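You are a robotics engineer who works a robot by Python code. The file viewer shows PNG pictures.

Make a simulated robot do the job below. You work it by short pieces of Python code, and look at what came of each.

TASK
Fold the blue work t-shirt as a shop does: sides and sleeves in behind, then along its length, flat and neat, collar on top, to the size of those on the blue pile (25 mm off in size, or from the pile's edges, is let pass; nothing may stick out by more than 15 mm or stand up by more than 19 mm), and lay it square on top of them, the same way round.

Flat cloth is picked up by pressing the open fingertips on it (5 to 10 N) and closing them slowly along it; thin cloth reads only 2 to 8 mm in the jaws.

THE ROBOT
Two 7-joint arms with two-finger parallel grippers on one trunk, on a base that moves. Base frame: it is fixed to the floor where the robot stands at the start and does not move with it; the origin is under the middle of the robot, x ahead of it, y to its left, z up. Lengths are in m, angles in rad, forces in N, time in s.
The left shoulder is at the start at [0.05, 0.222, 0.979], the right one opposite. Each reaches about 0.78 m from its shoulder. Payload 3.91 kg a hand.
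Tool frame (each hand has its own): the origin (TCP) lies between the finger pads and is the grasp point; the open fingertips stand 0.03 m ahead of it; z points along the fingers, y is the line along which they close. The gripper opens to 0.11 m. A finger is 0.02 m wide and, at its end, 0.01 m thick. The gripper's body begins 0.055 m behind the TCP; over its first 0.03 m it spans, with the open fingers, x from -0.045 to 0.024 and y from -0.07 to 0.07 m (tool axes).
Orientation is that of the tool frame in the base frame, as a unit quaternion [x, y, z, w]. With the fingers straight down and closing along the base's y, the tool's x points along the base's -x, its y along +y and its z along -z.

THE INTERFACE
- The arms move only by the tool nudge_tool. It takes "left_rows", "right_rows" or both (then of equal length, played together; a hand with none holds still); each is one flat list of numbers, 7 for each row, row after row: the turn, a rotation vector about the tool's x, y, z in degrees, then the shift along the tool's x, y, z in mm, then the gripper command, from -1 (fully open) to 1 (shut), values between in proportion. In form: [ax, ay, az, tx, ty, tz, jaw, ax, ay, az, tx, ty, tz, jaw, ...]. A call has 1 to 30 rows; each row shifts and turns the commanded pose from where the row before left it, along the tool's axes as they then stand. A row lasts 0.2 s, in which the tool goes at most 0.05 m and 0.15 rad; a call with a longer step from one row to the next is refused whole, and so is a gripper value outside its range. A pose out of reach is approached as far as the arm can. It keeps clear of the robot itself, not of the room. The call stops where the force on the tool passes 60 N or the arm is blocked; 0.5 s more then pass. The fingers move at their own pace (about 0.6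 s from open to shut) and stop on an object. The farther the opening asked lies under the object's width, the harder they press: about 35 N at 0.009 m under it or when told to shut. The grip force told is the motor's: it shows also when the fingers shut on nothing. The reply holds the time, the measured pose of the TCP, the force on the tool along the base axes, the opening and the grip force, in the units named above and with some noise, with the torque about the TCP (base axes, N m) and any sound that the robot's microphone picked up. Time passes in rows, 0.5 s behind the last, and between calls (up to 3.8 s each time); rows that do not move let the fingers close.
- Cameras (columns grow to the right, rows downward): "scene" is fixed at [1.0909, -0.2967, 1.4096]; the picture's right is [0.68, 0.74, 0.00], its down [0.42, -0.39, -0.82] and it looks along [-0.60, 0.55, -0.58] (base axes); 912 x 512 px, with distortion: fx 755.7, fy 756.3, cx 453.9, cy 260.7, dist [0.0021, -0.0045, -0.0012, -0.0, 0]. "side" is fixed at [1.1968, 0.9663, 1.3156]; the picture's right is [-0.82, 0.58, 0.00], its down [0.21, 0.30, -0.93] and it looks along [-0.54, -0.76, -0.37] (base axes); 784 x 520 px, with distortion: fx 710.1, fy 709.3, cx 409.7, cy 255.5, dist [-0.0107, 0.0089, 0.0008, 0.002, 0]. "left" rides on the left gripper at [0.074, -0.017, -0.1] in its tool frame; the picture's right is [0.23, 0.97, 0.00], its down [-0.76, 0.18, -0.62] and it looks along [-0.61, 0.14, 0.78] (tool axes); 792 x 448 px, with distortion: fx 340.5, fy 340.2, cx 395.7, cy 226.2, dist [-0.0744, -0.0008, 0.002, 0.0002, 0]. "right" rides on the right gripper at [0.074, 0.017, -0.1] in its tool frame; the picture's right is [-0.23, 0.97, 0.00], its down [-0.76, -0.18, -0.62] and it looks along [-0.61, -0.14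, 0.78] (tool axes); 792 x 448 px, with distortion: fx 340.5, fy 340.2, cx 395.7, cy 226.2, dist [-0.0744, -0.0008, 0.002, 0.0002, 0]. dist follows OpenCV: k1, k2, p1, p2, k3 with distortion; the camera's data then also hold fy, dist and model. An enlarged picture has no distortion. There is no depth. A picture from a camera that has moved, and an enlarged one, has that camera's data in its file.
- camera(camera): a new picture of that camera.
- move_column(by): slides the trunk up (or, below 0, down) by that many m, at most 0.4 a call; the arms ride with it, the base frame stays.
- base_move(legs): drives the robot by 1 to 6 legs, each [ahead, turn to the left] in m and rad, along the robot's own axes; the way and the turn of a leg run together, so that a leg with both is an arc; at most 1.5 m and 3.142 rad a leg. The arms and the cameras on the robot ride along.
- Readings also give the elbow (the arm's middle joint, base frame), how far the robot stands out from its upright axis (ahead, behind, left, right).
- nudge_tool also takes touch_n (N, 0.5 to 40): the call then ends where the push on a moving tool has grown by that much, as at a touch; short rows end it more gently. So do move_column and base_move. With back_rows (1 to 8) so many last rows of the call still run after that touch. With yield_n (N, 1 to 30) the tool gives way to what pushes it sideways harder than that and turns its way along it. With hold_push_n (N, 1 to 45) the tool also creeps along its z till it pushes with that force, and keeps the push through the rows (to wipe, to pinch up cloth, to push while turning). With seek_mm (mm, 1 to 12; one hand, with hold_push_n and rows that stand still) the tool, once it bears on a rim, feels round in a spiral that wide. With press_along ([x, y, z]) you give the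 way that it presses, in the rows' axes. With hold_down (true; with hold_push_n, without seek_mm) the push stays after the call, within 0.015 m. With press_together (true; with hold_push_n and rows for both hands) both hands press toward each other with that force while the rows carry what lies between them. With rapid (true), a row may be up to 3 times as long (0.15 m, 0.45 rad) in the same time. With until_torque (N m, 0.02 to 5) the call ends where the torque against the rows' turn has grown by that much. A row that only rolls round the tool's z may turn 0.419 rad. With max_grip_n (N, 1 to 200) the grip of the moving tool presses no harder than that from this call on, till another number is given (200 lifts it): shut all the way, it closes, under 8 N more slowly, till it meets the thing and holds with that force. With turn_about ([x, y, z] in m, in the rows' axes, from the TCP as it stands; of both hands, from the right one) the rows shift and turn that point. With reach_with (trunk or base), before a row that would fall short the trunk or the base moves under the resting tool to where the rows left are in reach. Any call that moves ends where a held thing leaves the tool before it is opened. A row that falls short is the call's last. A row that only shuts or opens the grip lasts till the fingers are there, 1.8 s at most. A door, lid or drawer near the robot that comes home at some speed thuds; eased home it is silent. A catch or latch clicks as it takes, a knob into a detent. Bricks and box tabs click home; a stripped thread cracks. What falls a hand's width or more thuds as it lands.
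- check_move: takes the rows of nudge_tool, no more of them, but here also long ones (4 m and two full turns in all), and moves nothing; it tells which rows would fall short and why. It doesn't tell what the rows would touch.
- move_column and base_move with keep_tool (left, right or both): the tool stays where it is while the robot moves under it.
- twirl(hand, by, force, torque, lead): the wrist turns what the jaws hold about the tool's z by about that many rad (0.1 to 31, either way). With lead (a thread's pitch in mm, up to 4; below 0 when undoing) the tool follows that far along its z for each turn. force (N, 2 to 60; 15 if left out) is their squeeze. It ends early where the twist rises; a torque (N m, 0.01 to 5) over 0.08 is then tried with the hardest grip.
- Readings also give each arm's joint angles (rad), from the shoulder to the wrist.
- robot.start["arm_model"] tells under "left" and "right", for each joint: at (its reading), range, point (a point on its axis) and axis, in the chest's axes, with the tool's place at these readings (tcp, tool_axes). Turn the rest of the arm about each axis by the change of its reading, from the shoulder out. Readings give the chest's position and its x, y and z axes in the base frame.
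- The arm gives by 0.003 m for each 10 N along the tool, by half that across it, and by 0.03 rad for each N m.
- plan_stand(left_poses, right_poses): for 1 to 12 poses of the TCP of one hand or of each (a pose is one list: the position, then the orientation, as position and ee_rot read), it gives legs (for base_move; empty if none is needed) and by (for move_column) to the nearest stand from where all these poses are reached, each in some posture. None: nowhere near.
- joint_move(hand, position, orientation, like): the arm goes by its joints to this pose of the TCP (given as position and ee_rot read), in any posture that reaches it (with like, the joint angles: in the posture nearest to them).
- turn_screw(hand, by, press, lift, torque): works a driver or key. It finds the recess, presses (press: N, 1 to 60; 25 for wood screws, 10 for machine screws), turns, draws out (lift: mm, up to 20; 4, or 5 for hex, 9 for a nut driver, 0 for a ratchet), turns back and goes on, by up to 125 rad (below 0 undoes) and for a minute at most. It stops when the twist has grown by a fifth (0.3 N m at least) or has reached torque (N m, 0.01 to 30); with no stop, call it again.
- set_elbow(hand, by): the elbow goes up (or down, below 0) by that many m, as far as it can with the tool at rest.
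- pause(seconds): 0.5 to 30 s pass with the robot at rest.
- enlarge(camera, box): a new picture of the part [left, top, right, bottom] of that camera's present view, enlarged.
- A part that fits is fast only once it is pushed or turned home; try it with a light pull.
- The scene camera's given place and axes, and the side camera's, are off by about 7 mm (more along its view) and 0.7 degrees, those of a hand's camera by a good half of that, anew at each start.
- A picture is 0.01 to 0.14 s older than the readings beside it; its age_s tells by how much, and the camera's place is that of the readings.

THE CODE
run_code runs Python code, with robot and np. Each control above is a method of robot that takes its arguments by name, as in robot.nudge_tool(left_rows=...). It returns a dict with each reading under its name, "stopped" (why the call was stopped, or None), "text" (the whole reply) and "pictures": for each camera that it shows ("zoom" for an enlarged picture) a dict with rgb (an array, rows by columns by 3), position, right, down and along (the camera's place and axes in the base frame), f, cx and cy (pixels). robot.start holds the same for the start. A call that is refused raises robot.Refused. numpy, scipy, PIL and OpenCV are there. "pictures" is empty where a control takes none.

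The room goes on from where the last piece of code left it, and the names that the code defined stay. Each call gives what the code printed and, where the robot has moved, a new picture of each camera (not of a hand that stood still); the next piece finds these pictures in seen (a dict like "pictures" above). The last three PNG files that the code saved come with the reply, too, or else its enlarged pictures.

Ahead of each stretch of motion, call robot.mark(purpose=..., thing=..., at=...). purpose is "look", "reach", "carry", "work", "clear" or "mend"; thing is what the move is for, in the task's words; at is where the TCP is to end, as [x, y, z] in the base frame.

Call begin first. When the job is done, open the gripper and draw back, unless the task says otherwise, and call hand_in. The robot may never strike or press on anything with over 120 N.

Request:
begin()

```text
The code runs in /workdir/runs/start0.
time_s: 0.0
left_position: [0.4779, 0.2911, 1.0959]
left_ee_rot: [0.0, 1.0, 0.001, 0.0]
left_contact_force: [0.0, 0.0, 0.0]
left_moment: [0.0, 0.0, 0.0]
left_gripper_width: 0.11
left_grasp_force: 0.0
left_joint angles: [2.499, 0.541, -2.243, 1.019, -0.873, 1.892, -2.819]
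left_elbow: [0.218, 0.362, 1.183]
right_position: [0.4565, -0.0637, 1.064]
right_ee_rot: [0.0, 1.0, 0.0, 0.0]
right_contact_force: [0.0, 0.0, 0.0]
right_moment: [0.0, 0.0, 0.0]
right_gripper_width: 0.11
right_grasp_force: 0.1
right_joint angles: [2.436, 0.175, -2.075, 1.134, -0.691, 1.71, -2.346]
right_elbow: [0.249, -0.257, 1.199]
trunk travel left (down, up): [-0.221, 0.261]
robot x, y, heading: [-0.0017, -0.0007, -0.001]
stands out: [0.52, 0.29, 0.43, 0.33]
chest position: [0.0, -0.0, 0.9794]
chest axes: [[1.0, 0.0, 0.0], [0.0, 1.0, 0.0], [0.0, 0.0, 1.0]]
at 0 s; pictures: scene, right, left, side
```

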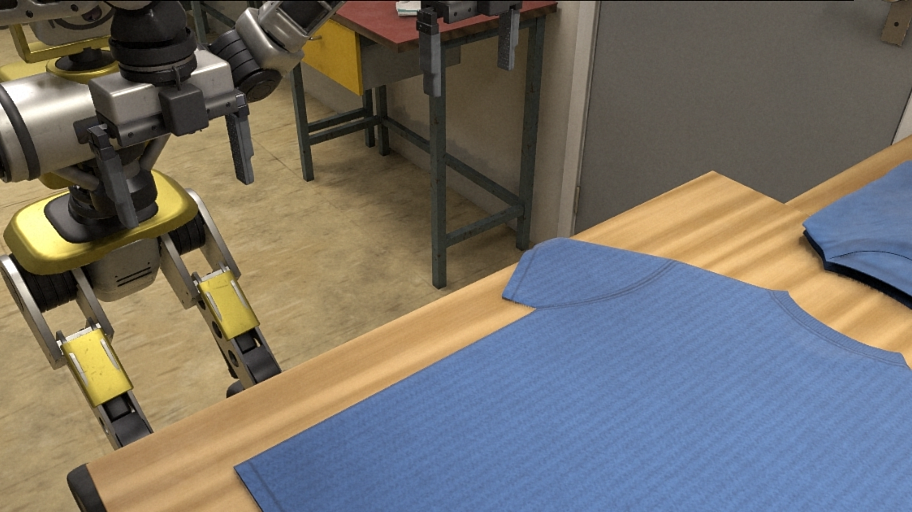

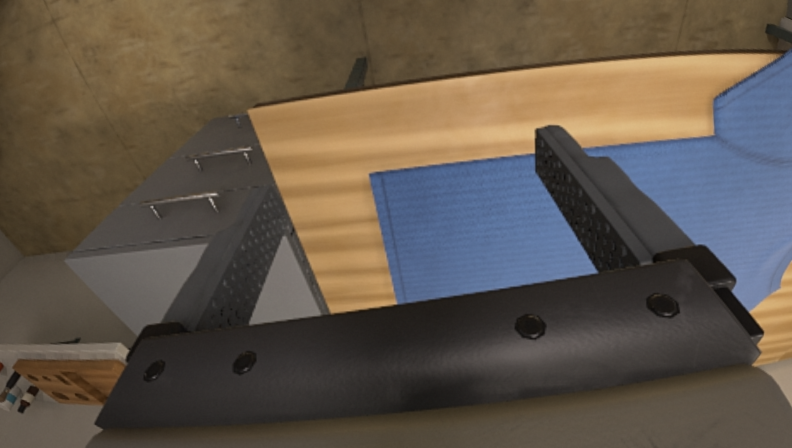

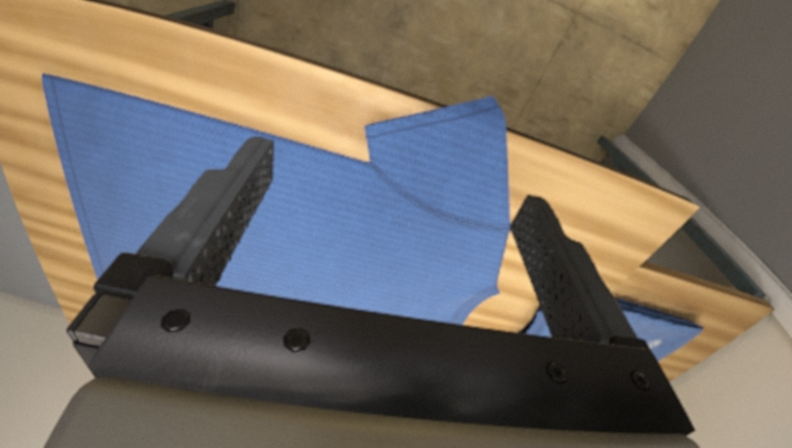

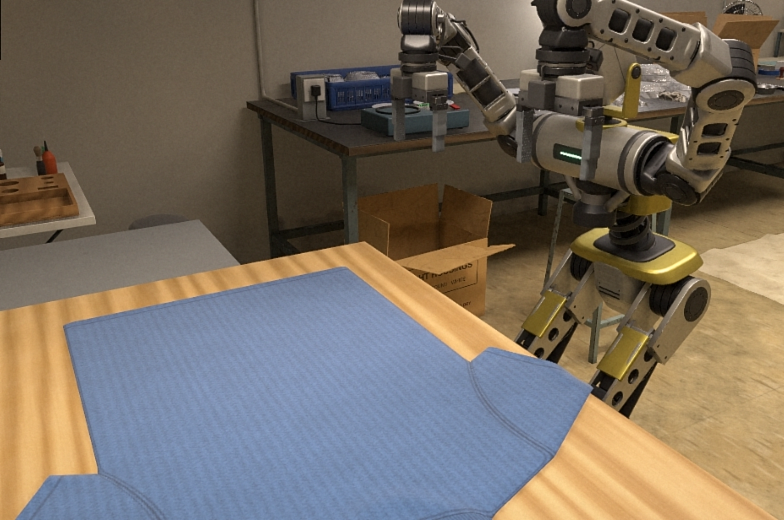

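```python
import numpy as np, cv2, json
from PIL import Image
s=robot.start
for k,v in s.items():
    if k not in('pictures','text'): print(k, v)
for k,p in s['pictures'].items():
    print(k,{a:b for a,b in p.items() if a!='rgb'})
    Image.fromarray(p['rgb']).save(f'start_{k}.png')
import os; print(os.getcwd(), os.listdir('.'))
```

```text
stopped None
time_s 0.0
left_position [0.4779, 0.2911, 1.0959]
left_ee_rot [0.0, 1.0, 0.001, 0.0]
left_contact_force [0.0, 0.0, 0.0]
left_moment [0.0, 0.0, 0.0]
left_gripper_width 0.11
left_grasp_force 0.0
left_joint angles [2.499, 0.541, -2.243, 1.019, -0.873, 1.892, -2.819]
left_elbow [0.218, 0.362, 1.183]
right_position [0.4565, -0.0637, 1.064]
right_ee_rot [0.0, 1.0, 0.0, 0.0]
right_contact_force [0.0, 0.0, 0.0]
right_moment [0.0, 0.0, 0.0]
right_gripper_width 0.11
right_grasp_force 0.1
right_joint angles [2.436, 0.175, -2.075, 1.134, -0.691, 1.71, -2.346]
right_elbow [0.249, -0.257, 1.199]
trunk travel left (down, up) [-0.221, 0.261]
robot x, y, heading [-0.0017, -0.0007, -0.001]
stands out [0.52, 0.29, 0.43, 0.33]
chest position [0.0, -0.0, 0.9794]
chest axes [[1.0, 0.0, 0.0], [0.0, 1.0, 0.0], [0.0, 0.0, 1.0]]
arm_model {'left': {'at': [2.49861, 0.54035, -2.24327, 1.01875, -0.87179, 1.89264, -2.81853], 'range': [[-1.15192, 2.96706], [-0.40143, 2.56563], [-2.56563, 2.56563], [0.03491, 2.51327], [-2.86234, 2.86234], [-2.00713, 2.00713], [-3.00197, 3.00197]], 'point': [[0.05, 0.1578, 0.0], [0.05, 0.2222, 0.0], [0.0959, 0.2682, 0.0613], [0.2178, 0.3619, 0.2032], [0.3017, 0.3499, 0.2446], [0.4779, 0.2909, 0.3065], [0.4779, 0.291, 0.2515]], 'axis': [[0.0, -1.0, 0.0], [-0.8003, 0.0, 0.5996], [-0.5141, -0.5145, -0.6863], [0.4339, 0.5342, -0.7255], [-0.8996, 0.3014, -0.3161], [0.3173, 0.9483, 0.0011], [-0.0001, -0.0012, 1.0]], 'slides':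 [False, False, False, False, False, False, False], 'tcp': [0.4779, 0.2911, 0.1165], 'tool_axes': [[-1.0, -0.0002, -0.0001], [-0.0002, 1.0, 0.0012], [0.0001, 0.0012, -1.0]]}, 'right': {'at': [2.437, 0.17523, -2.07555, 1.13394, -0.69132, 1.70972, -2.3466], 'range': [[-1.15192, 2.96706], [-0.40143, 2.56563], [-2.56563, 2.56563], [0.03491, 2.51327], [-2.86234, 2.86234], [-2.00713, 2.00713], [-3.00197, 3.00197]], 'point': [[0.05, -0.1578, 0.0], [0.05, -0.2222, 0.0], [0.1069, -0.2378, 0.067], [0.2492, -0.2569, 0.2193], [0.3207, -0.2022, 0.2474], [0.4564, -0.0637, 0.2746], [0.4564, -0.0637, 0.2196]], 'axis': [[0.0, -1.0, 0.0], [0.7619, 0.0, -0.6477], [0.6378, -0.1744, 0.7502], [-0.6122, 0.4762, 0.6312], [0.6933, 0.7072, 0.1389], [-0.7141, 0.7001, -0.0003], [0.0005, 0.0001, -1.0]], 'slides': [False, False, False, False, False, False, False], 'tcp': [0.4565, -0.0637, 0.0846], 'tool_axes': [[-1.0, -0.0002, -0.0005], [-0.0002, 1.0, 0.0001], [0.0005, 0.0001, -1.0]]}}
scene {'position': array([ 1.0909, -0.2967,  1.4096]), 'right': array([0.677, 0.736, 0.   ]), 'down': array([ 0.4246, -0.3906, -0.8168]), 'along': array([-0.6011,  0.5529, -0.577 ]), 'f': 755.7, 'cx': 453.9, 'cy': 260.7, 'fy': 756.3, 'dist': array([ 0.0021, -0.0045, -0.0012, -0.    ,  0.    ]), 'model': 'radial', 'age_s': 0.074}
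right {'position': array([ 0.3825, -0.0459,  1.1641]), 'right': array([2.259e-01, 9.741e-01, 3.000e-04]), 'down': array([ 0.7607, -0.1766,  0.6247]), 'along': array([ 0.6085, -0.1409, -0.781 ]), 'f': 340.5, 'cx': 395.7, 'cy': 226.2, 'fy': 340.2, 'dist': array([-0.0744, -0.0008,  0.002 ,  0.0002,  0.    ]), 'model': 'radial', 'age_s': 0.017}
left {'position': array([0.4039, 0.275 , 1.1963]), 'right': array([-2.281e-01,  9.736e-01,  4.000e-04]), 'down': array([0.7606, 0.1779, 0.6244]), 'along': array([ 0.6079,  0.1428, -0.7811]), 'f': 340.5, 'cx': 395.7, 'cy': 226.2, 'fy': 340.2, 'dist': array([-0.0744, -0.0008,  0.002 ,  0.0002,  0.    ]), 'model': 'radial', 'age_s': 0.039}
side {'position': array([1.1968, 0.9663, 1.3156]), 'right': array([-0.8165,  0.5774,  0.    ]), 'down': array([ 0.2121,  0.3   , -0.9301]), 'along': array([-0.537 , -0.7594, -0.3674]), 'f': 710.1, 'cx': 409.7, 'cy': 255.5, 'fy': 709.3, 'dist': array([-0.0107,  0.0089,  0.0008,  0.002 ,  0.    ]), 'model': 'radial', 'age_s': 0.086}
/workdir/runs/start0 ['start_scene.png', 'start_side.png', 'now.json', '.link', '.new', '.mark', '.shown', 'start_right.png', 'printed.txt', 'start_left.png', 'pics']
at 0 s; pictures: start_right.png, start_left.png, start_side.png
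```

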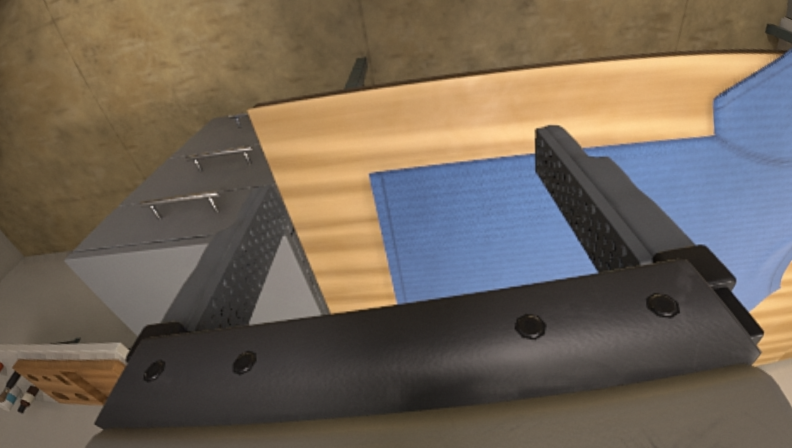

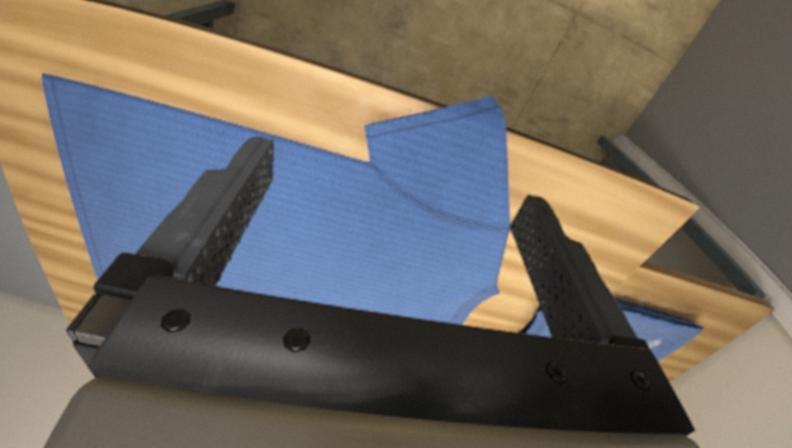

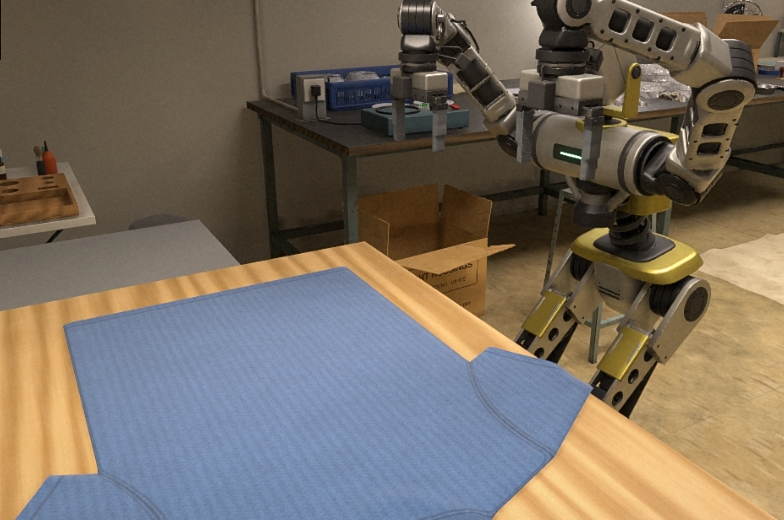

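```python
def K_of(p):
    return np.array([[p['f'],0,p['cx']],[0,p.get('fy',p['f']),p['cy']],[0,0,1.]])
def D_of(p):
    return np.array(p.get('dist',np.zeros(5)),float)
def Rc(p):
    return np.array([p['right'],p['down'],p['along']],float)
def ray(p,uv):
    n=cv2.undistortPointsIter(np.array([[uv]],float),K_of(p),D_of(p),None,None,(3,100,1e-9))[0,0]
    d=Rc(p).T@np.array([n[0],n[1],1.]); return np.array(p['position'],float),d/np.linalg.norm(d)
def onz(p,uv,z):
    o,d=ray(p,uv); return o+d*(z-o[2])/d[2]
def tri(*obs):
    A=np.zeros((3,3));b=np.zeros(3);R=[]
    for p,uv in obs:
        o,d=ray(p,uv);M=np.eye(3)-np.outer(d,d);A+=M;b+=M@o;R.append((o,M))
    x=np.linalg.solve(A,b);return x,[round(float(np.linalg.norm(M@(x-o))),4) for o,M in R]
def proj(p,X):
    X=np.atleast_2d(np.array(X,float));c=(X-np.array(p['position']))@Rc(p).T
    x=c[:,0]/c[:,2];y=c[:,1]/c[:,2];r2=x*x+y*y;k=D_of(p)
    rad=1+k[0]*r2+k[1]*r2**2+k[4]*r2**3
    xd=x*rad+2*k[2]*x*y+k[3]*(r2+2*x*x);yd=y*rad+k[2]*(r2+2*y*y)+2*k[3]*x*y
    uv=np.stack([xd*p['f']+p['cx'],yd*p.get('fy',p['f'])+p['cy']],1)
    uv[(c[:,2]<=0.01)|(r2>3.2)]=-1e4
    return uv
def ortho(p,z,x0=0.3,x1=1.35,y0=-0.45,y1=1.05,res=0.0015,grid=0.1):
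    # picture: up = +x, left = +y
    xs=np.arange(x1,x0,-res);ys=np.arange(y1,y0,-res)
    X,Y=np.meshgrid(xs,ys,indexing='ij')
    uv=proj(p,np.stack([X.ravel(),Y.ravel(),np.full(X.size,z)],1)).astype(np.float32)
    im=cv2.remap(p['rgb'],uv[:,0].reshape(X.shape),uv[:,1].reshape(X.shape),cv2.INTER_CUBIC)
    im=np.ascontiguousarray(im)
    if grid:
        ov=im.copy()
        for gx in np.arange(np.ceil(x0/grid)*grid,x1,grid):
            r=int(round((x1-gx)/res));cv2.line(ov,(0,r),(im.shape[1],r),(255,255,255),1);cv2.putText(im,f'{gx:.2f}',(2,r-2),0,0.4,(255,255,0),1);cv2.putText(ov,f'{gx:.2f}',(2,r-2),0,0.4,(255,255,0),1)
        for gy in np.arange(np.ceil(y0/grid)*grid,y1,grid):
            c=int(round((y1-gy)/res));cv2.line(ov,(c,0),(c,im.shape[0]),(255,255,255),1);cv2.putText(im,f'{gy:.2f}',(c+2,12),0,0.4,(255,255,0),1);cv2.putText(ov,f'{gy:.2f}',(c+2,12),0,0.4,(255,255,0),1)
        im=cv2.addWeighted(im,0.7,ov,0.3,0)
    return im
def save(n,im): Image.fromarray(im).save(n)
P0=robot.start['pictures']
sc,sd,lf,rt=P0['scene'],P0['side'],P0['left'],P0['right']
print('hem near',tri((sc,(234,466)),(sd,(345,266)),(lf,(43,73)),(rt,(370,174))))
print('hem near hands',tri((lf,(43,73)),(rt,(370,174))))
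print('armpit near',tri((sc,(535,308)),(sd,(471,361)),(lf,(371,162)),(rt,(715,136))))
print('sleeve low',tri((sc,(502,297)),(sd,(487,347)),(lf,(365,126)),(rt,(714,96))))
print('shoulder',tri((sc,(676,260)),(sd,(556,455)),(lf,(510,228))))
print('table corner R',tri((sd,(364,241)),(rt,(247,109)),(sc,(87,464))))
print('table corner L',tri((sc,(714,171)),(lf,(699,205))))
z=robot.enlarge(camera='scene',box=[760,130,912,330])
z2=robot.enlarge(camera='left',box=[480,240,792,416])
z3=robot.enlarge(camera='scene',box=[660,230,912,420])
```

```text
hem near (array([ 0.57627575, -0.12144139,  0.80336376]), [0.0027, 0.0021, 0.0017, 0.0018])
hem near hands (array([ 0.57810582, -0.12348925,  0.79973911]), [0.0012, 0.0012])
armpit near (array([0.61111198, 0.29080502, 0.80488469]), [0.0043, 0.0028, 0.0018, 0.0021])
sleeve low (array([0.56425726, 0.27522742, 0.80410095]), [0.0019, 0.0033, 0.0028, 0.0043])
shoulder (array([0.67053869, 0.51227247, 0.80458957]), [0.0025, 0.0017, 0.0022])
table corner R (array([ 0.46837117, -0.2297695 ,  0.79939293]), [0.0027, 0.0032, 0.0024])
table corner L (array([0.56366298, 0.77805665, 0.80495468]), [0.0009, 0.0009])
at 0 s; pictures: 002_zoom.png, 003_zoom.png, 004_zoom.png
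```

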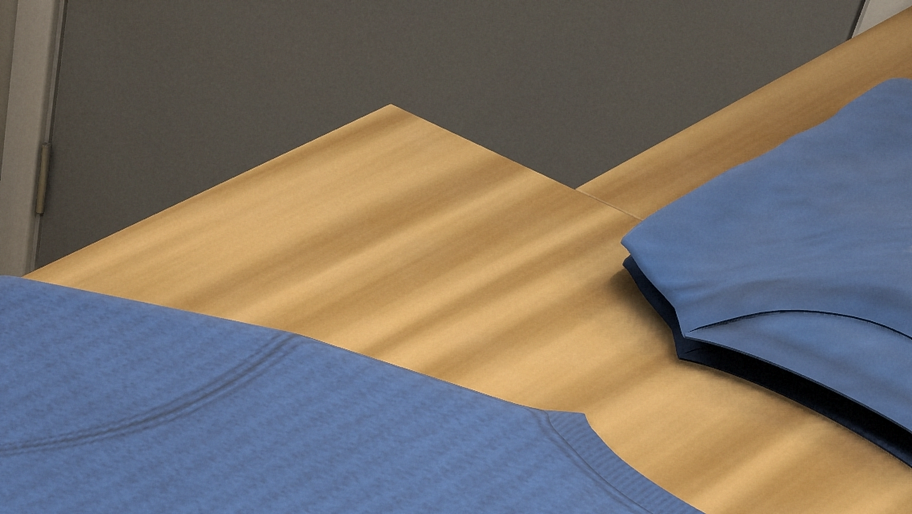

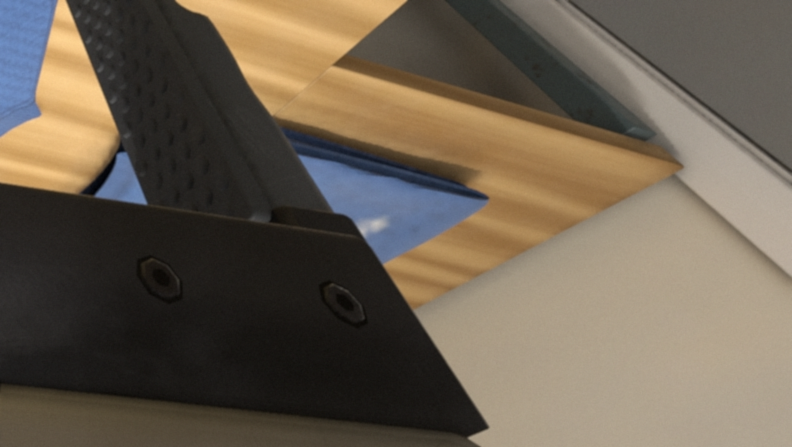

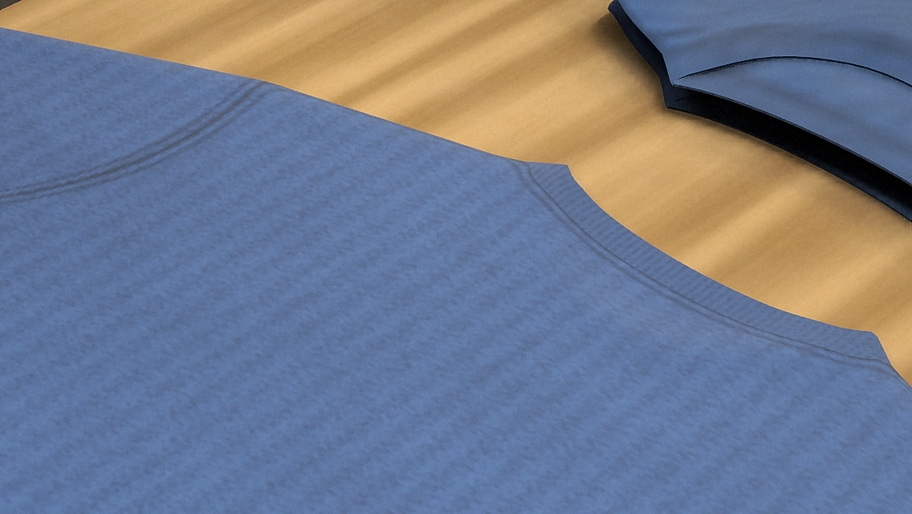

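```python
for k in ['scene','side','left']:
    save(f'o_{k}.png',ortho(P0[k],0.803,x0=0.35,x1=1.4,y0=-0.35,y1=1.3,res=0.0015))
```

```text
at 0 s; pictures: o_scene.png, o_side.png, o_left.png
```

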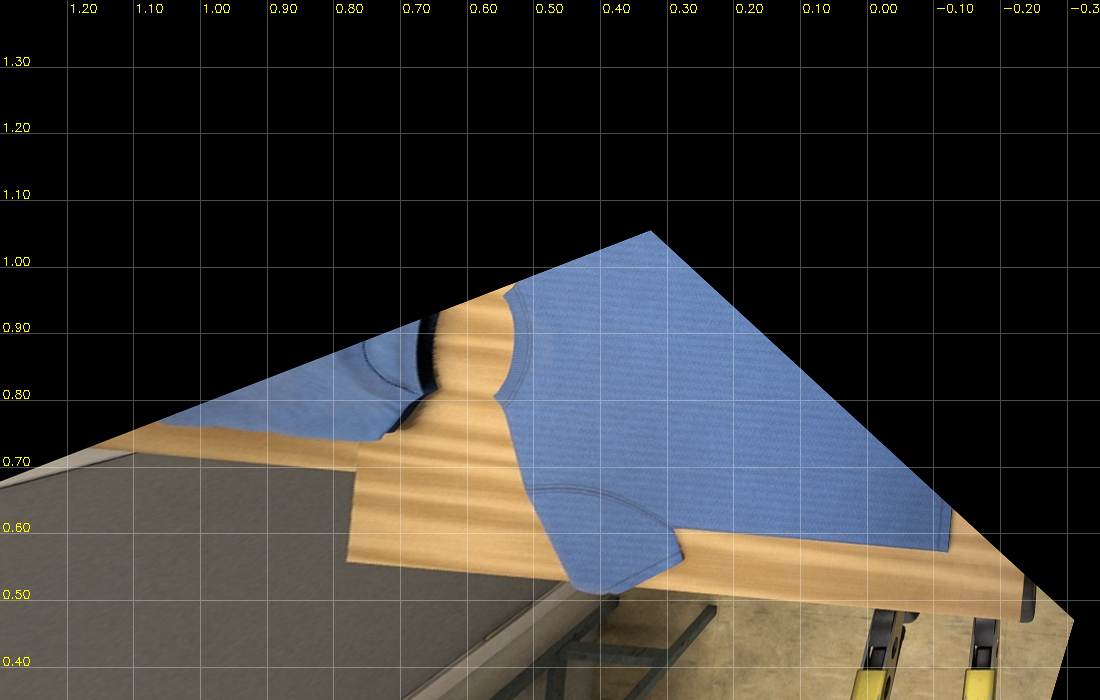

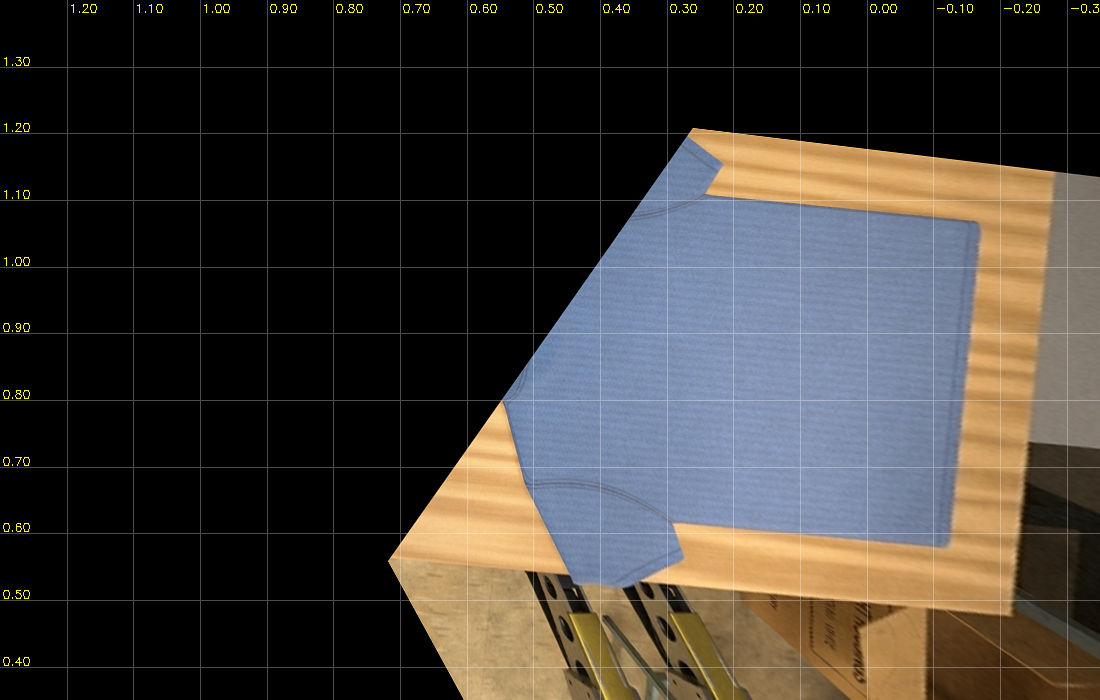

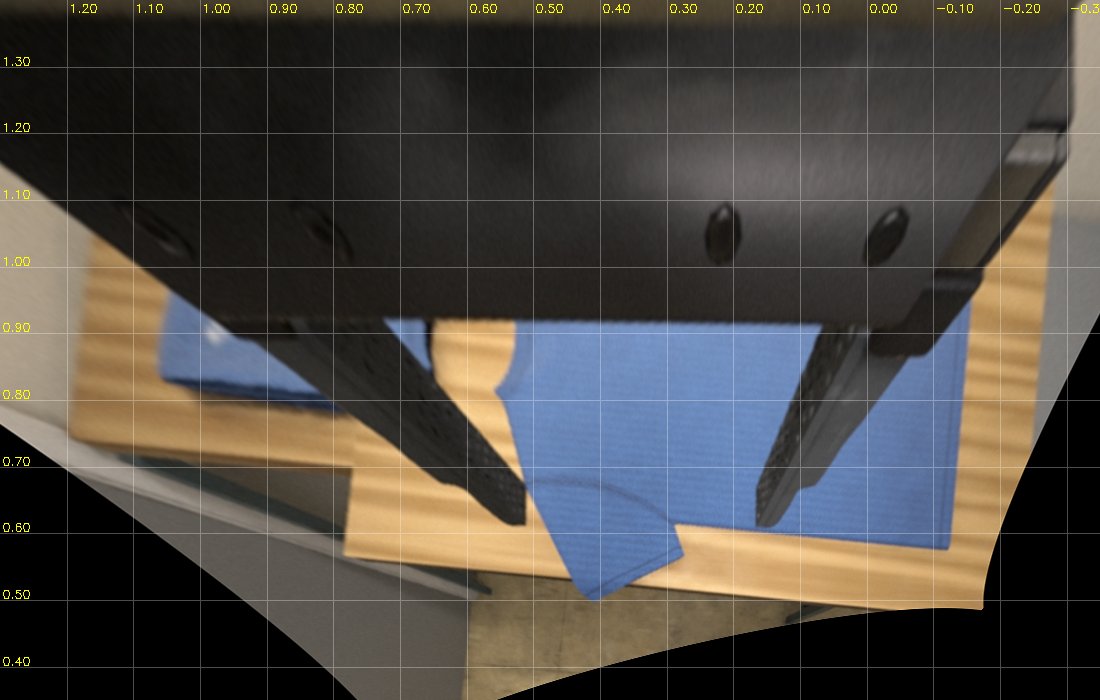

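```python
za=robot.enlarge(camera='side',box=[440,100,784,440])
zb=robot.enlarge(camera='scene',box=[0,100,360,480])
zc=robot.enlarge(camera='scene',box=[760,140,912,320])
for z in (za,zb,zc): print({a:b for a,b in z['pictures']['zoom'].items() if a!='rgb'}, z['pictures']['zoom']['rgb'].shape)
```

```text
{'position': array([1.1968, 0.9663, 1.3156]), 'right': array([-0.8165,  0.5774,  0.    ]), 'down': array([ 0.2121,  0.3   , -0.9301]), 'along': array([-0.537 , -0.7594, -0.3674]), 'f': 1085.0, 'cx': 153.4, 'cy': 238.2, 'age_s': 0.086} (521, 784, 3)
{'position': array([ 1.0909, -0.2967,  1.4096]), 'right': array([0.677, 0.736, 0.   ]), 'down': array([ 0.4246, -0.3906, -0.8168]), 'along': array([-0.6011,  0.5529, -0.577 ]), 'f': 1021.6, 'cx': 623.5, 'cy': 216.7, 'age_s': 0.074} (514, 912, 3)
{'position': array([ 1.0909, -0.2967,  1.4096]), 'right': array([0.677, 0.736, 0.   ]), 'down': array([ 0.4246, -0.3906, -0.8168]), 'along': array([-0.6011,  0.5529, -0.577 ]), 'f': 2157.5, 'cx': -405.0, 'cy': 343.5, 'age_s': 0.074} (514, 912, 3)
at 0 s; pictures: 005_zoom.png, 006_zoom.png, 007_zoom.png
```

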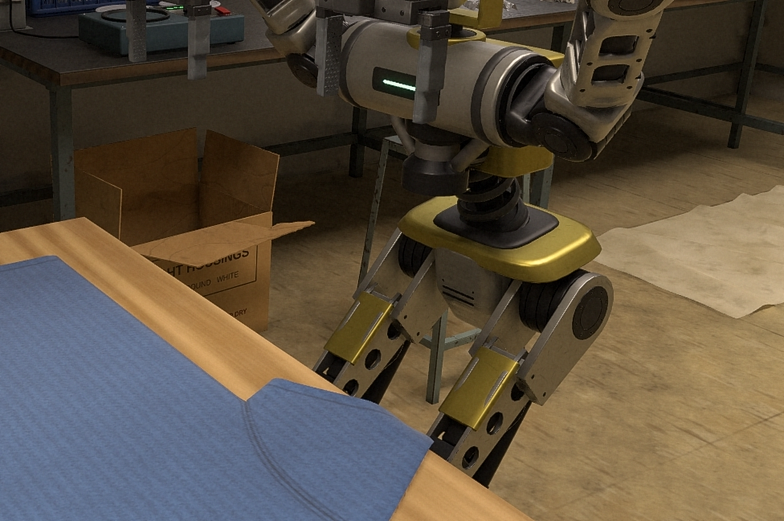

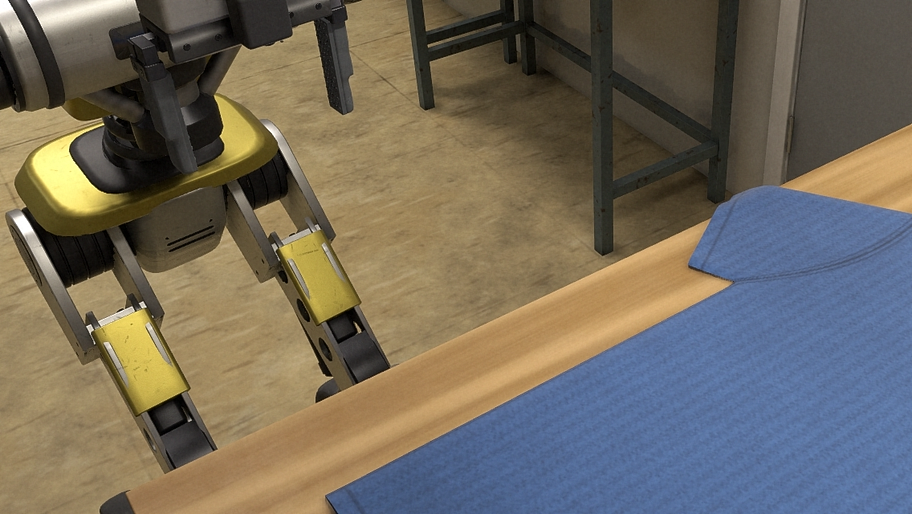

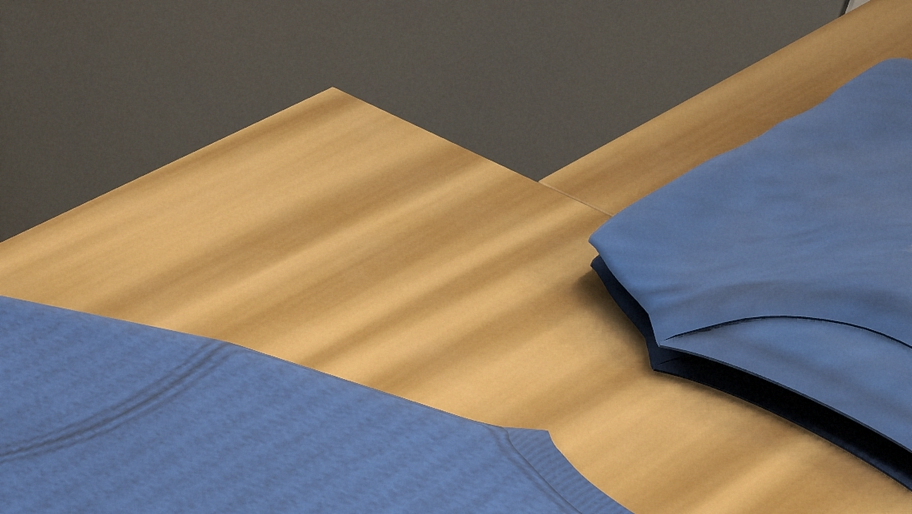

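```python
A=za['pictures']['zoom'];B=zb['pictures']['zoom'];C=zc['pictures']['zoom']
print('L thigh plate bottom in',tri((A,(440,413)),(B,(315,323))))
print('L thigh plate bottom out',tri((A,(472,430)),(B,(360,303))))
print('R thigh plate bottom',tri((A,(326,348)),(B,(137,415))))
print('vent',tri((A,(459,293)),(B,(190,238))))
print('lidar',tri((A,(436,175)),(B,(183,130))))
print('knee L', [onz(B,(365,365),z) for z in (0.25,0.3,0.35,0.4)])
from scipy.spatial.transform import Rotation as Rot
def pose_R(yaw=0,pitch=0,roll=0):
    # yaw about base z; pitch>0: fingers lean to +x of the yawed frame; roll>0: fingers lean to +y
    R0=np.array([[-1,0,0],[0,1,0],[0,0,-1.]])
    return Rot.from_euler('z',yaw,degrees=True).as_matrix()@Rot.from_euler('x',roll,degrees=True).as_matrix()@Rot.from_euler('y',-pitch,degrees=True).as_matrix()@R0
def P7(p,R): return [float(v) for v in p]+[float(v) for v in Rot.from_matrix(R).as_quat()]
for x in (0.8,0.9,1.0,1.08,1.2):
  for pit in (0,30):
    r=robot.plan_stand(left_poses=[P7([x,0.4,0.83],pose_R(-5,pit))],right_poses=[P7([x-0.04,-0.1,0.83],pose_R(-5,pit))])
    print(x,pit,r if r is None else {k:v for k,v in r.items() if k in('text',)})
```

```text
L thigh plate bottom in (array([0.06891617, 0.09353706, 0.51200169]), [0.0068, 0.0068])
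L thigh plate bottom out (array([0.07729572, 0.15650775, 0.51713449]), [0.0056, 0.0056])
R thigh plate bottom (array([ 0.07086168, -0.14320163,  0.5138669 ]), [0.0028, 0.0028])
vent (array([-0.05372849,  0.0059124 ,  0.6333691 ]), [0.0026, 0.0026])
lidar (array([0.03383358, 0.00896236, 0.83484535]), [0.0025, 0.0025])
knee L [array([-0.09403554,  0.22004989,  0.25      ]), array([-0.04294312,  0.1977685 ,  0.3       ]), array([0.00814931, 0.17548712, 0.35      ]), array([0.05924174, 0.15320573, 0.4       ])]
0.8 0 {'text': 'legs: [[0.0, 0.244], [0.3092, 0.0], [0.0, -0.244]]\nby: 0.0'}
0.8 30 {'text': 'legs: [[0.225, 0.0]]\nby: 0.0'}
0.9 0 {'text': 'legs: [[0.0, 0.38], [0.4039, 0.0], [0.0, -0.38]]\nby: 0.0'}
0.9 30 {'text': 'legs: [[0.0, 0.244], [0.3092, 0.0], [0.0, -0.244]]\nby: 0.0'}
1.0 0 {'text': 'legs: None\nby: None'}
1.0 30 {'text': 'legs: [[0.0, 0.38], [0.4039, 0.0], [0.0, -0.38]]\nby: 0.0'}
1.08 0 {'text': 'legs: None\nby: None'}
1.08 30 {'text': 'legs: None\nby: None'}
1.2 0 {'text': 'legs: None\nby: None'}
1.2 30 {'text': 'legs: None\nby: None'}
at 0 s; pictures: scene, side
```

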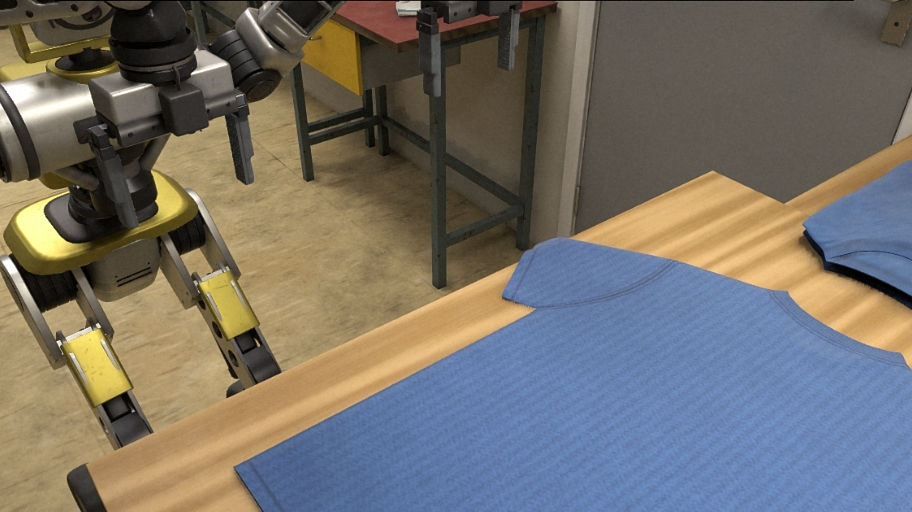

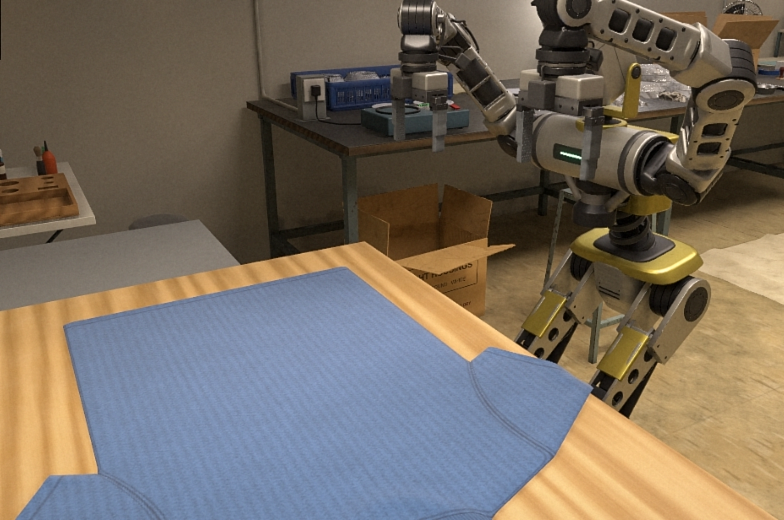

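```python
zl=robot.enlarge(camera='left',box=[600,280,732,355])['pictures']['zoom']
zs=robot.enlarge(camera='scene',box=[760,140,912,226])['pictures']['zoom']
zt=robot.enlarge(camera='scene',box=[480,220,632,306])['pictures']['zoom']
print('tip',tri((lf,(495,96)),(sc,(527,250))))
save('o_pile.png',ortho(sc,0.84,x0=0.65,x1=1.05,y0=0.45,y1=1.1,res=0.0007,grid=0.05))
save('zl.png',zl['rgb']);save('zs.png',zs['rgb'])
```

```text
tip (array([0.49487293, 0.41049578, 0.78603085]), [0.0106, 0.0106])
at 0 s; pictures: o_pile.png, zl.png, zs.png
```

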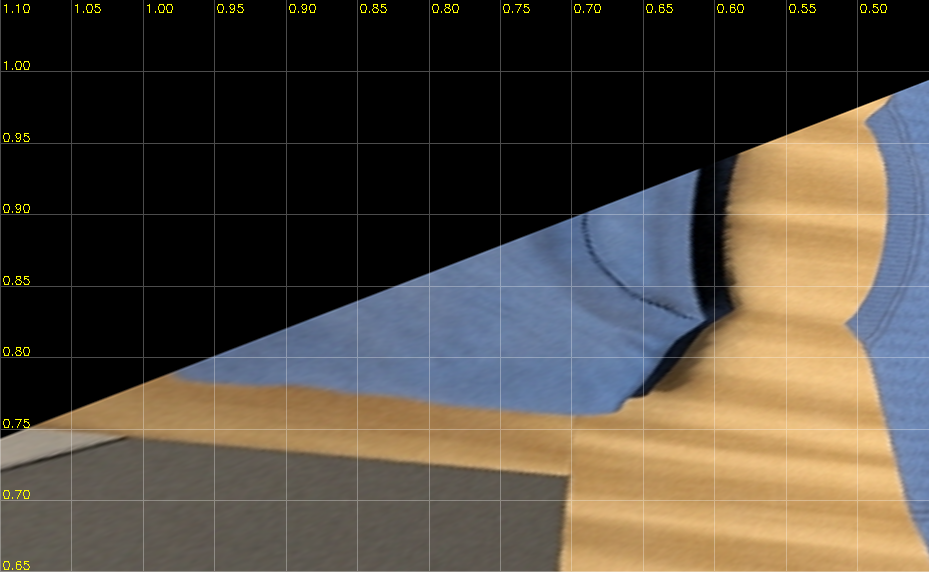

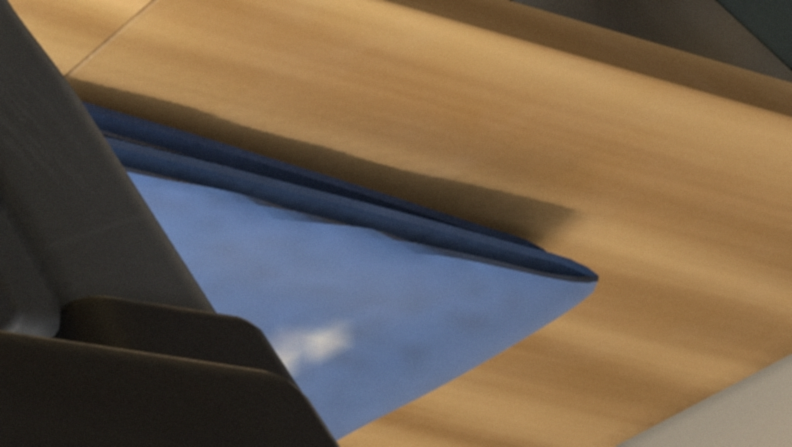

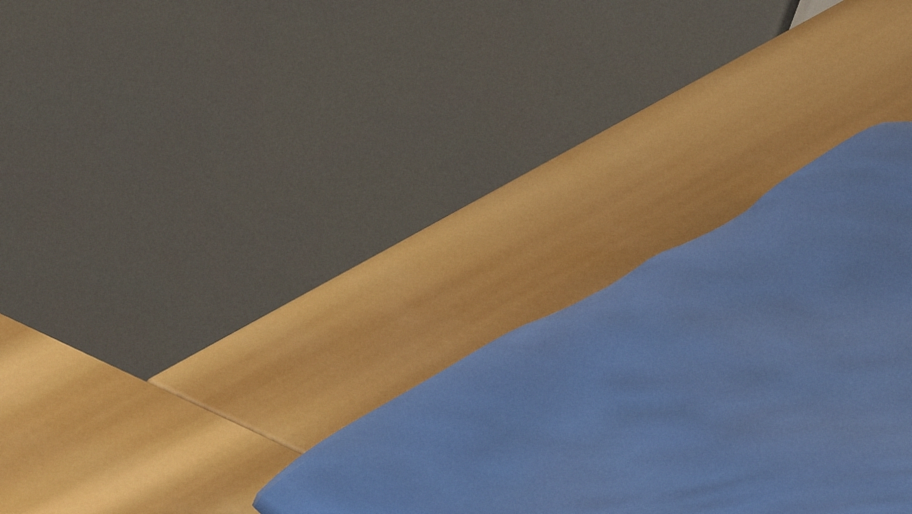

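```python
print('pile corner',tri((zl,(597,279)),(zs,(875,124))))
print('notch',tri((lf,(639,266)),(zs,(148,380))))
# table frame
a=onz(rt,(247,109),0.801);b=onz(lf,(699,205),0.801);print(a,b,np.degrees(np.arctan2(b[0]-a[0],b[1]-a[1])))
for uv in [(300,97),(400,82),(500,68),(600,58),(700,53)]: print(onz(rt,uv,0.801))
for uv in [(100,0),(200,27),(300,57),(400,91),(600,167)]: print(onz(lf,uv,0.801))
print(robot.check_move(left_rows=[0,0,0,-300,0,200,-1])['text'])
```

```text
pile corner (array([0.78522585, 0.97276396, 0.84321822]), [0.0036, 0.0036])
notch (array([0.69577966, 0.76513305, 0.80585447]), [0.0017, 0.0017])
[ 0.46856933 -0.23247742  0.801     ] [0.56576067 0.78456514 0.801     ] 5.458763220336149
[ 0.47083125 -0.17065944  0.801     ]
[ 0.48053921 -0.06399411  0.801     ]
[0.48869304 0.03814858 0.801     ]
[0.49839165 0.14033868 0.801     ]
[0.510339   0.25048174 0.801     ]
[ 0.48424855 -0.0254506   0.801     ]
[0.49581429 0.08472937 0.801     ]
[0.50590153 0.19245088 0.801     ]
[0.5180432  0.30695251 0.801     ]
[0.54955921 0.59077155 0.801     ]
left hand would fall short: row 1 (row 1: joint 6, 7 at its end (1 is at the shoulder); short by 0.247 m and 0.0 rad; no clear posture reaches the last pose from here; it does with the base 0.2 m ahead and 0.0 to the left; with reach_with the robot looks for a place from which the rows are in reach)
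at 0 s; pictures: scene, side
```

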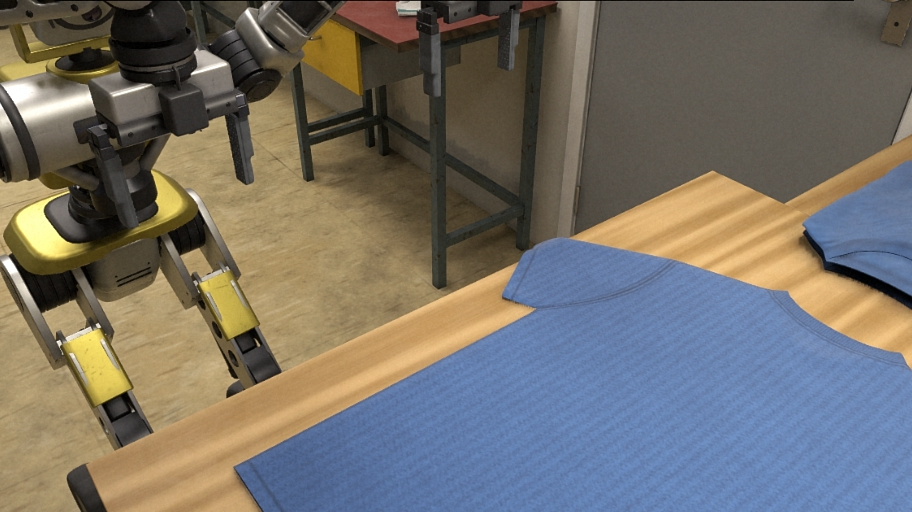

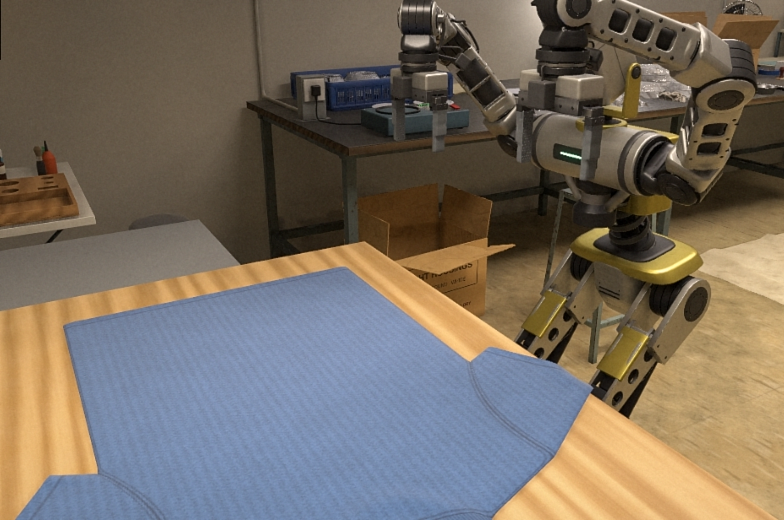

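```python
save('zt.png',zt['rgb'])
zu=robot.enlarge(camera='side',box=[460,330,600,423])['pictures']['zoom'];save('zu.png',zu['rgb'])
zv=robot.enlarge(camera='left',box=[350,80,540,190])['pictures']['zoom'];save('zv.png',zv['rgb'])
TH=-5.46; O_T=np.array([0.4645,-0.232]); ZT=0.801
ed=np.array([np.cos(np.radians(TH)),np.sin(np.radians(TH))]); eu=np.array([-ed[1],ed[0]])
def W(d,u,h=0.): 
    q=O_T+d*ed+u*eu; return np.array([q[0],q[1],ZT+h])
def T(p): 
    q=np.array(p[:2])-O_T; return np.array([q@ed,q@eu,p[2]-ZT])
AM=robot.start['arm_model']
def fk(side,q,full=False):
    m=AM[side];R=np.eye(3);t=np.zeros(3);pts=[];axs=[]
    for i in range(7):
        a=np.array(m['axis'][i]);a=a/np.linalg.norm(a);p=np.array(m['point'][i])
        pts.append(R@p+t);axs.append(R@a)
        Ri=Rot.from_rotvec(a*(q[i]-m['at'][i])).as_matrix()
        t=R@(p-Ri@p)+t;R=R@Ri
    pos=R@np.array(m['tcp'])+t;Rt=R@np.array(m['tool_axes']).T
    return (pos,Rt,np.array(pts),np.array(axs)) if full else (pos,Rt)
def ik(side,pos,Rt,q0,it=80):
    q=np.array(q0,float);rg=np.array(AM[side]['range']);lo=rg[:,0]+0.03;hi=rg[:,1]-0.03
    for k in range(it):
        p,R,pts,axs=fk(side,q,True)
        e=np.r_[pos-p,0.2*Rot.from_matrix(Rt@R.T).as_rotvec()]
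        if np.linalg.norm(e)<2e-4:break
        J=np.vstack([np.cross(axs,p-pts).T,0.2*axs.T])
        w=np.ones(7)
        for _ in range(3):
            Jw=J*w;dq=w*(Jw.T@np.linalg.solve(Jw@Jw.T+1e-4*np.eye(6),e))
            bad=((q>=hi-1e-6)&(dq>0))|((q<=lo+1e-6)&(dq<0))
            if not bad.any():break
            w[bad]=0
        dq*=min(1,0.25/(np.abs(dq).max()+1e-9))
        q=np.clip(q+dq,lo,hi)
    return q,float(np.linalg.norm(e)),pts[3]
def to_chest(stand,p,R):
    # stand: x,y,heading(rad),chest z
    Rz=Rot.from_euler('z',stand[2]).as_matrix()
    return Rz.T@(np.array(p)-np.array([stand[0],stand[1],stand[3]])),Rz.T@R
def standT(d,u,hd=0,z=0.979):
    w=W(d,u);return (w[0],w[1],np.radians(TH+hd),z)
for n,p in dict(hemN=onz(rt,(370,174),.803),hemN2=onz(lf,(43,73),.803),hemN3=onz(sd,(345,266),.803),hemF=onz(sd,(64,325),.803),pitN=onz(lf,(371,162),.803),pitN2=onz(sd,(471,361),.803),pitF=onz(sd,(100,474),.803),slN=onz(lf,(365,126),.803),slF=onz(sd,(49,476),.803),sh=onz(lf,(510,228),.803),neckN=onz(sc,(786,291),.803),neckN2=onz(lf,(499,292),.803),neckF=onz(sc,(899,353),.803),tip=onz(lf,(495,96),.79),pileC=[.785,.973,.843],pileNeck=onz(sc,(826,261),.843),pileSh=onz(sc,(803,223),.843)).items(): print(n,T(p).round(4))
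```

```text
hemN [0.1024 0.1192 0.002 ]
hemN2 [0.0996 0.1226 0.002 ]
hemN3 [0.1033 0.1226 0.002 ]
hemF [0.5928 0.1239 0.002 ]
pitN [0.0989 0.5355 0.002 ]
pitN2 [0.098 0.536 0.002]
pitF [0.5949 0.5372 0.002 ]
slN [0.0544 0.5151 0.002 ]
slF [0.6445 0.5129 0.002 ]
sh [0.1378 0.7629 0.002 ]
neckN [0.2646 0.8201 0.002 ]
neckN2 [0.272  0.8202 0.002 ]
neckF [0.4157 0.8195 0.002 ]
tip [-0.0264  0.6512 -0.011 ]
pileC [0.2044 1.23   0.042 ]
pileNeck [0.283  0.8637 0.042 ]
pileSh [0.2127 0.923  0.042 ]
at 0 s; pictures: zt.png, zu.png, zv.png
```

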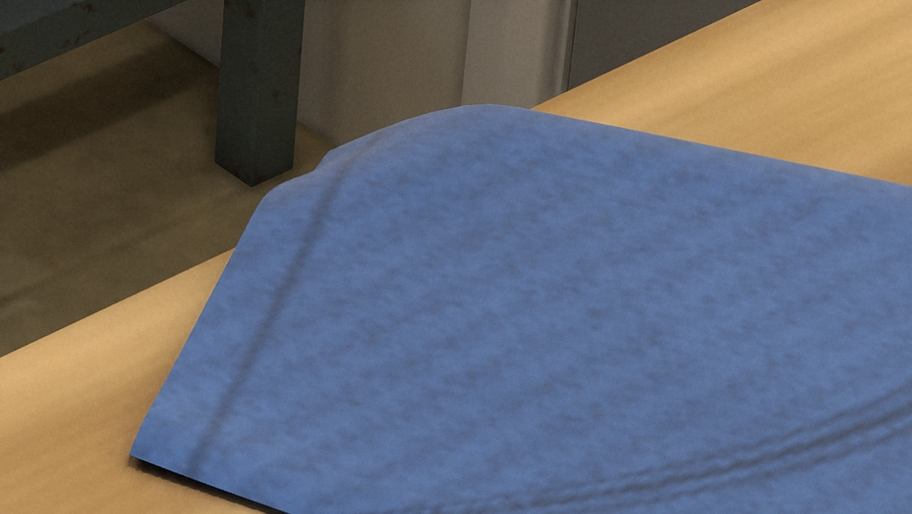

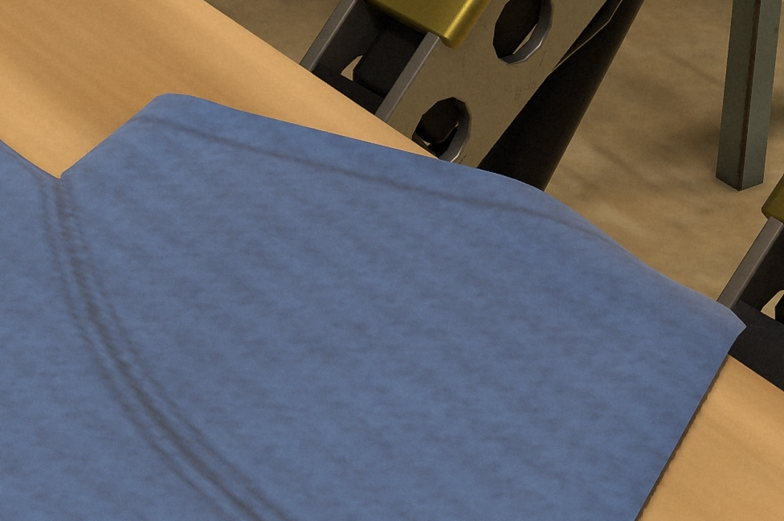

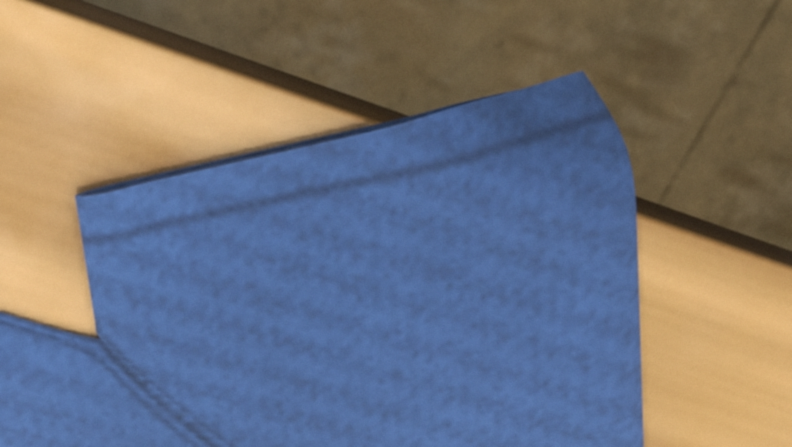

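```python
A=robot.enlarge(camera='side',box=[520,170,720,303])['pictures']['zoom']
B=robot.enlarge(camera='scene',box=[0,130,260,290])['pictures']['zoom']
def draw(p,lines,col=(255,0,0),im=None):
    im=np.ascontiguousarray(p['rgb'].copy()) if im is None else im
    for L in lines:
        L=np.array(L,float);pts=np.vstack([np.linspace(L[i],L[i+1],12) for i in range(len(L)-1)])
        uv=proj(p,pts);uv=uv[uv[:,0]>-5e3]
        if len(uv)>1:cv2.polylines(im,[np.round(uv*16).astype(np.int32)],False,col,1,cv2.LINE_AA,4)
    return im
circ=lambda c,r:[[c[0]+r*np.cos(t),c[1]+r*np.sin(t),c[2]] for t in np.linspace(0,2*np.pi,25)]
L=[circ((0.04,0,0.82),0.045),[[0,-0.15,0.73],[0,0.15,0.73]]]
save('a.png',draw(A,L));save('b.png',draw(B,L))
```

```text
at 0 s; pictures: a.png, b.png
```

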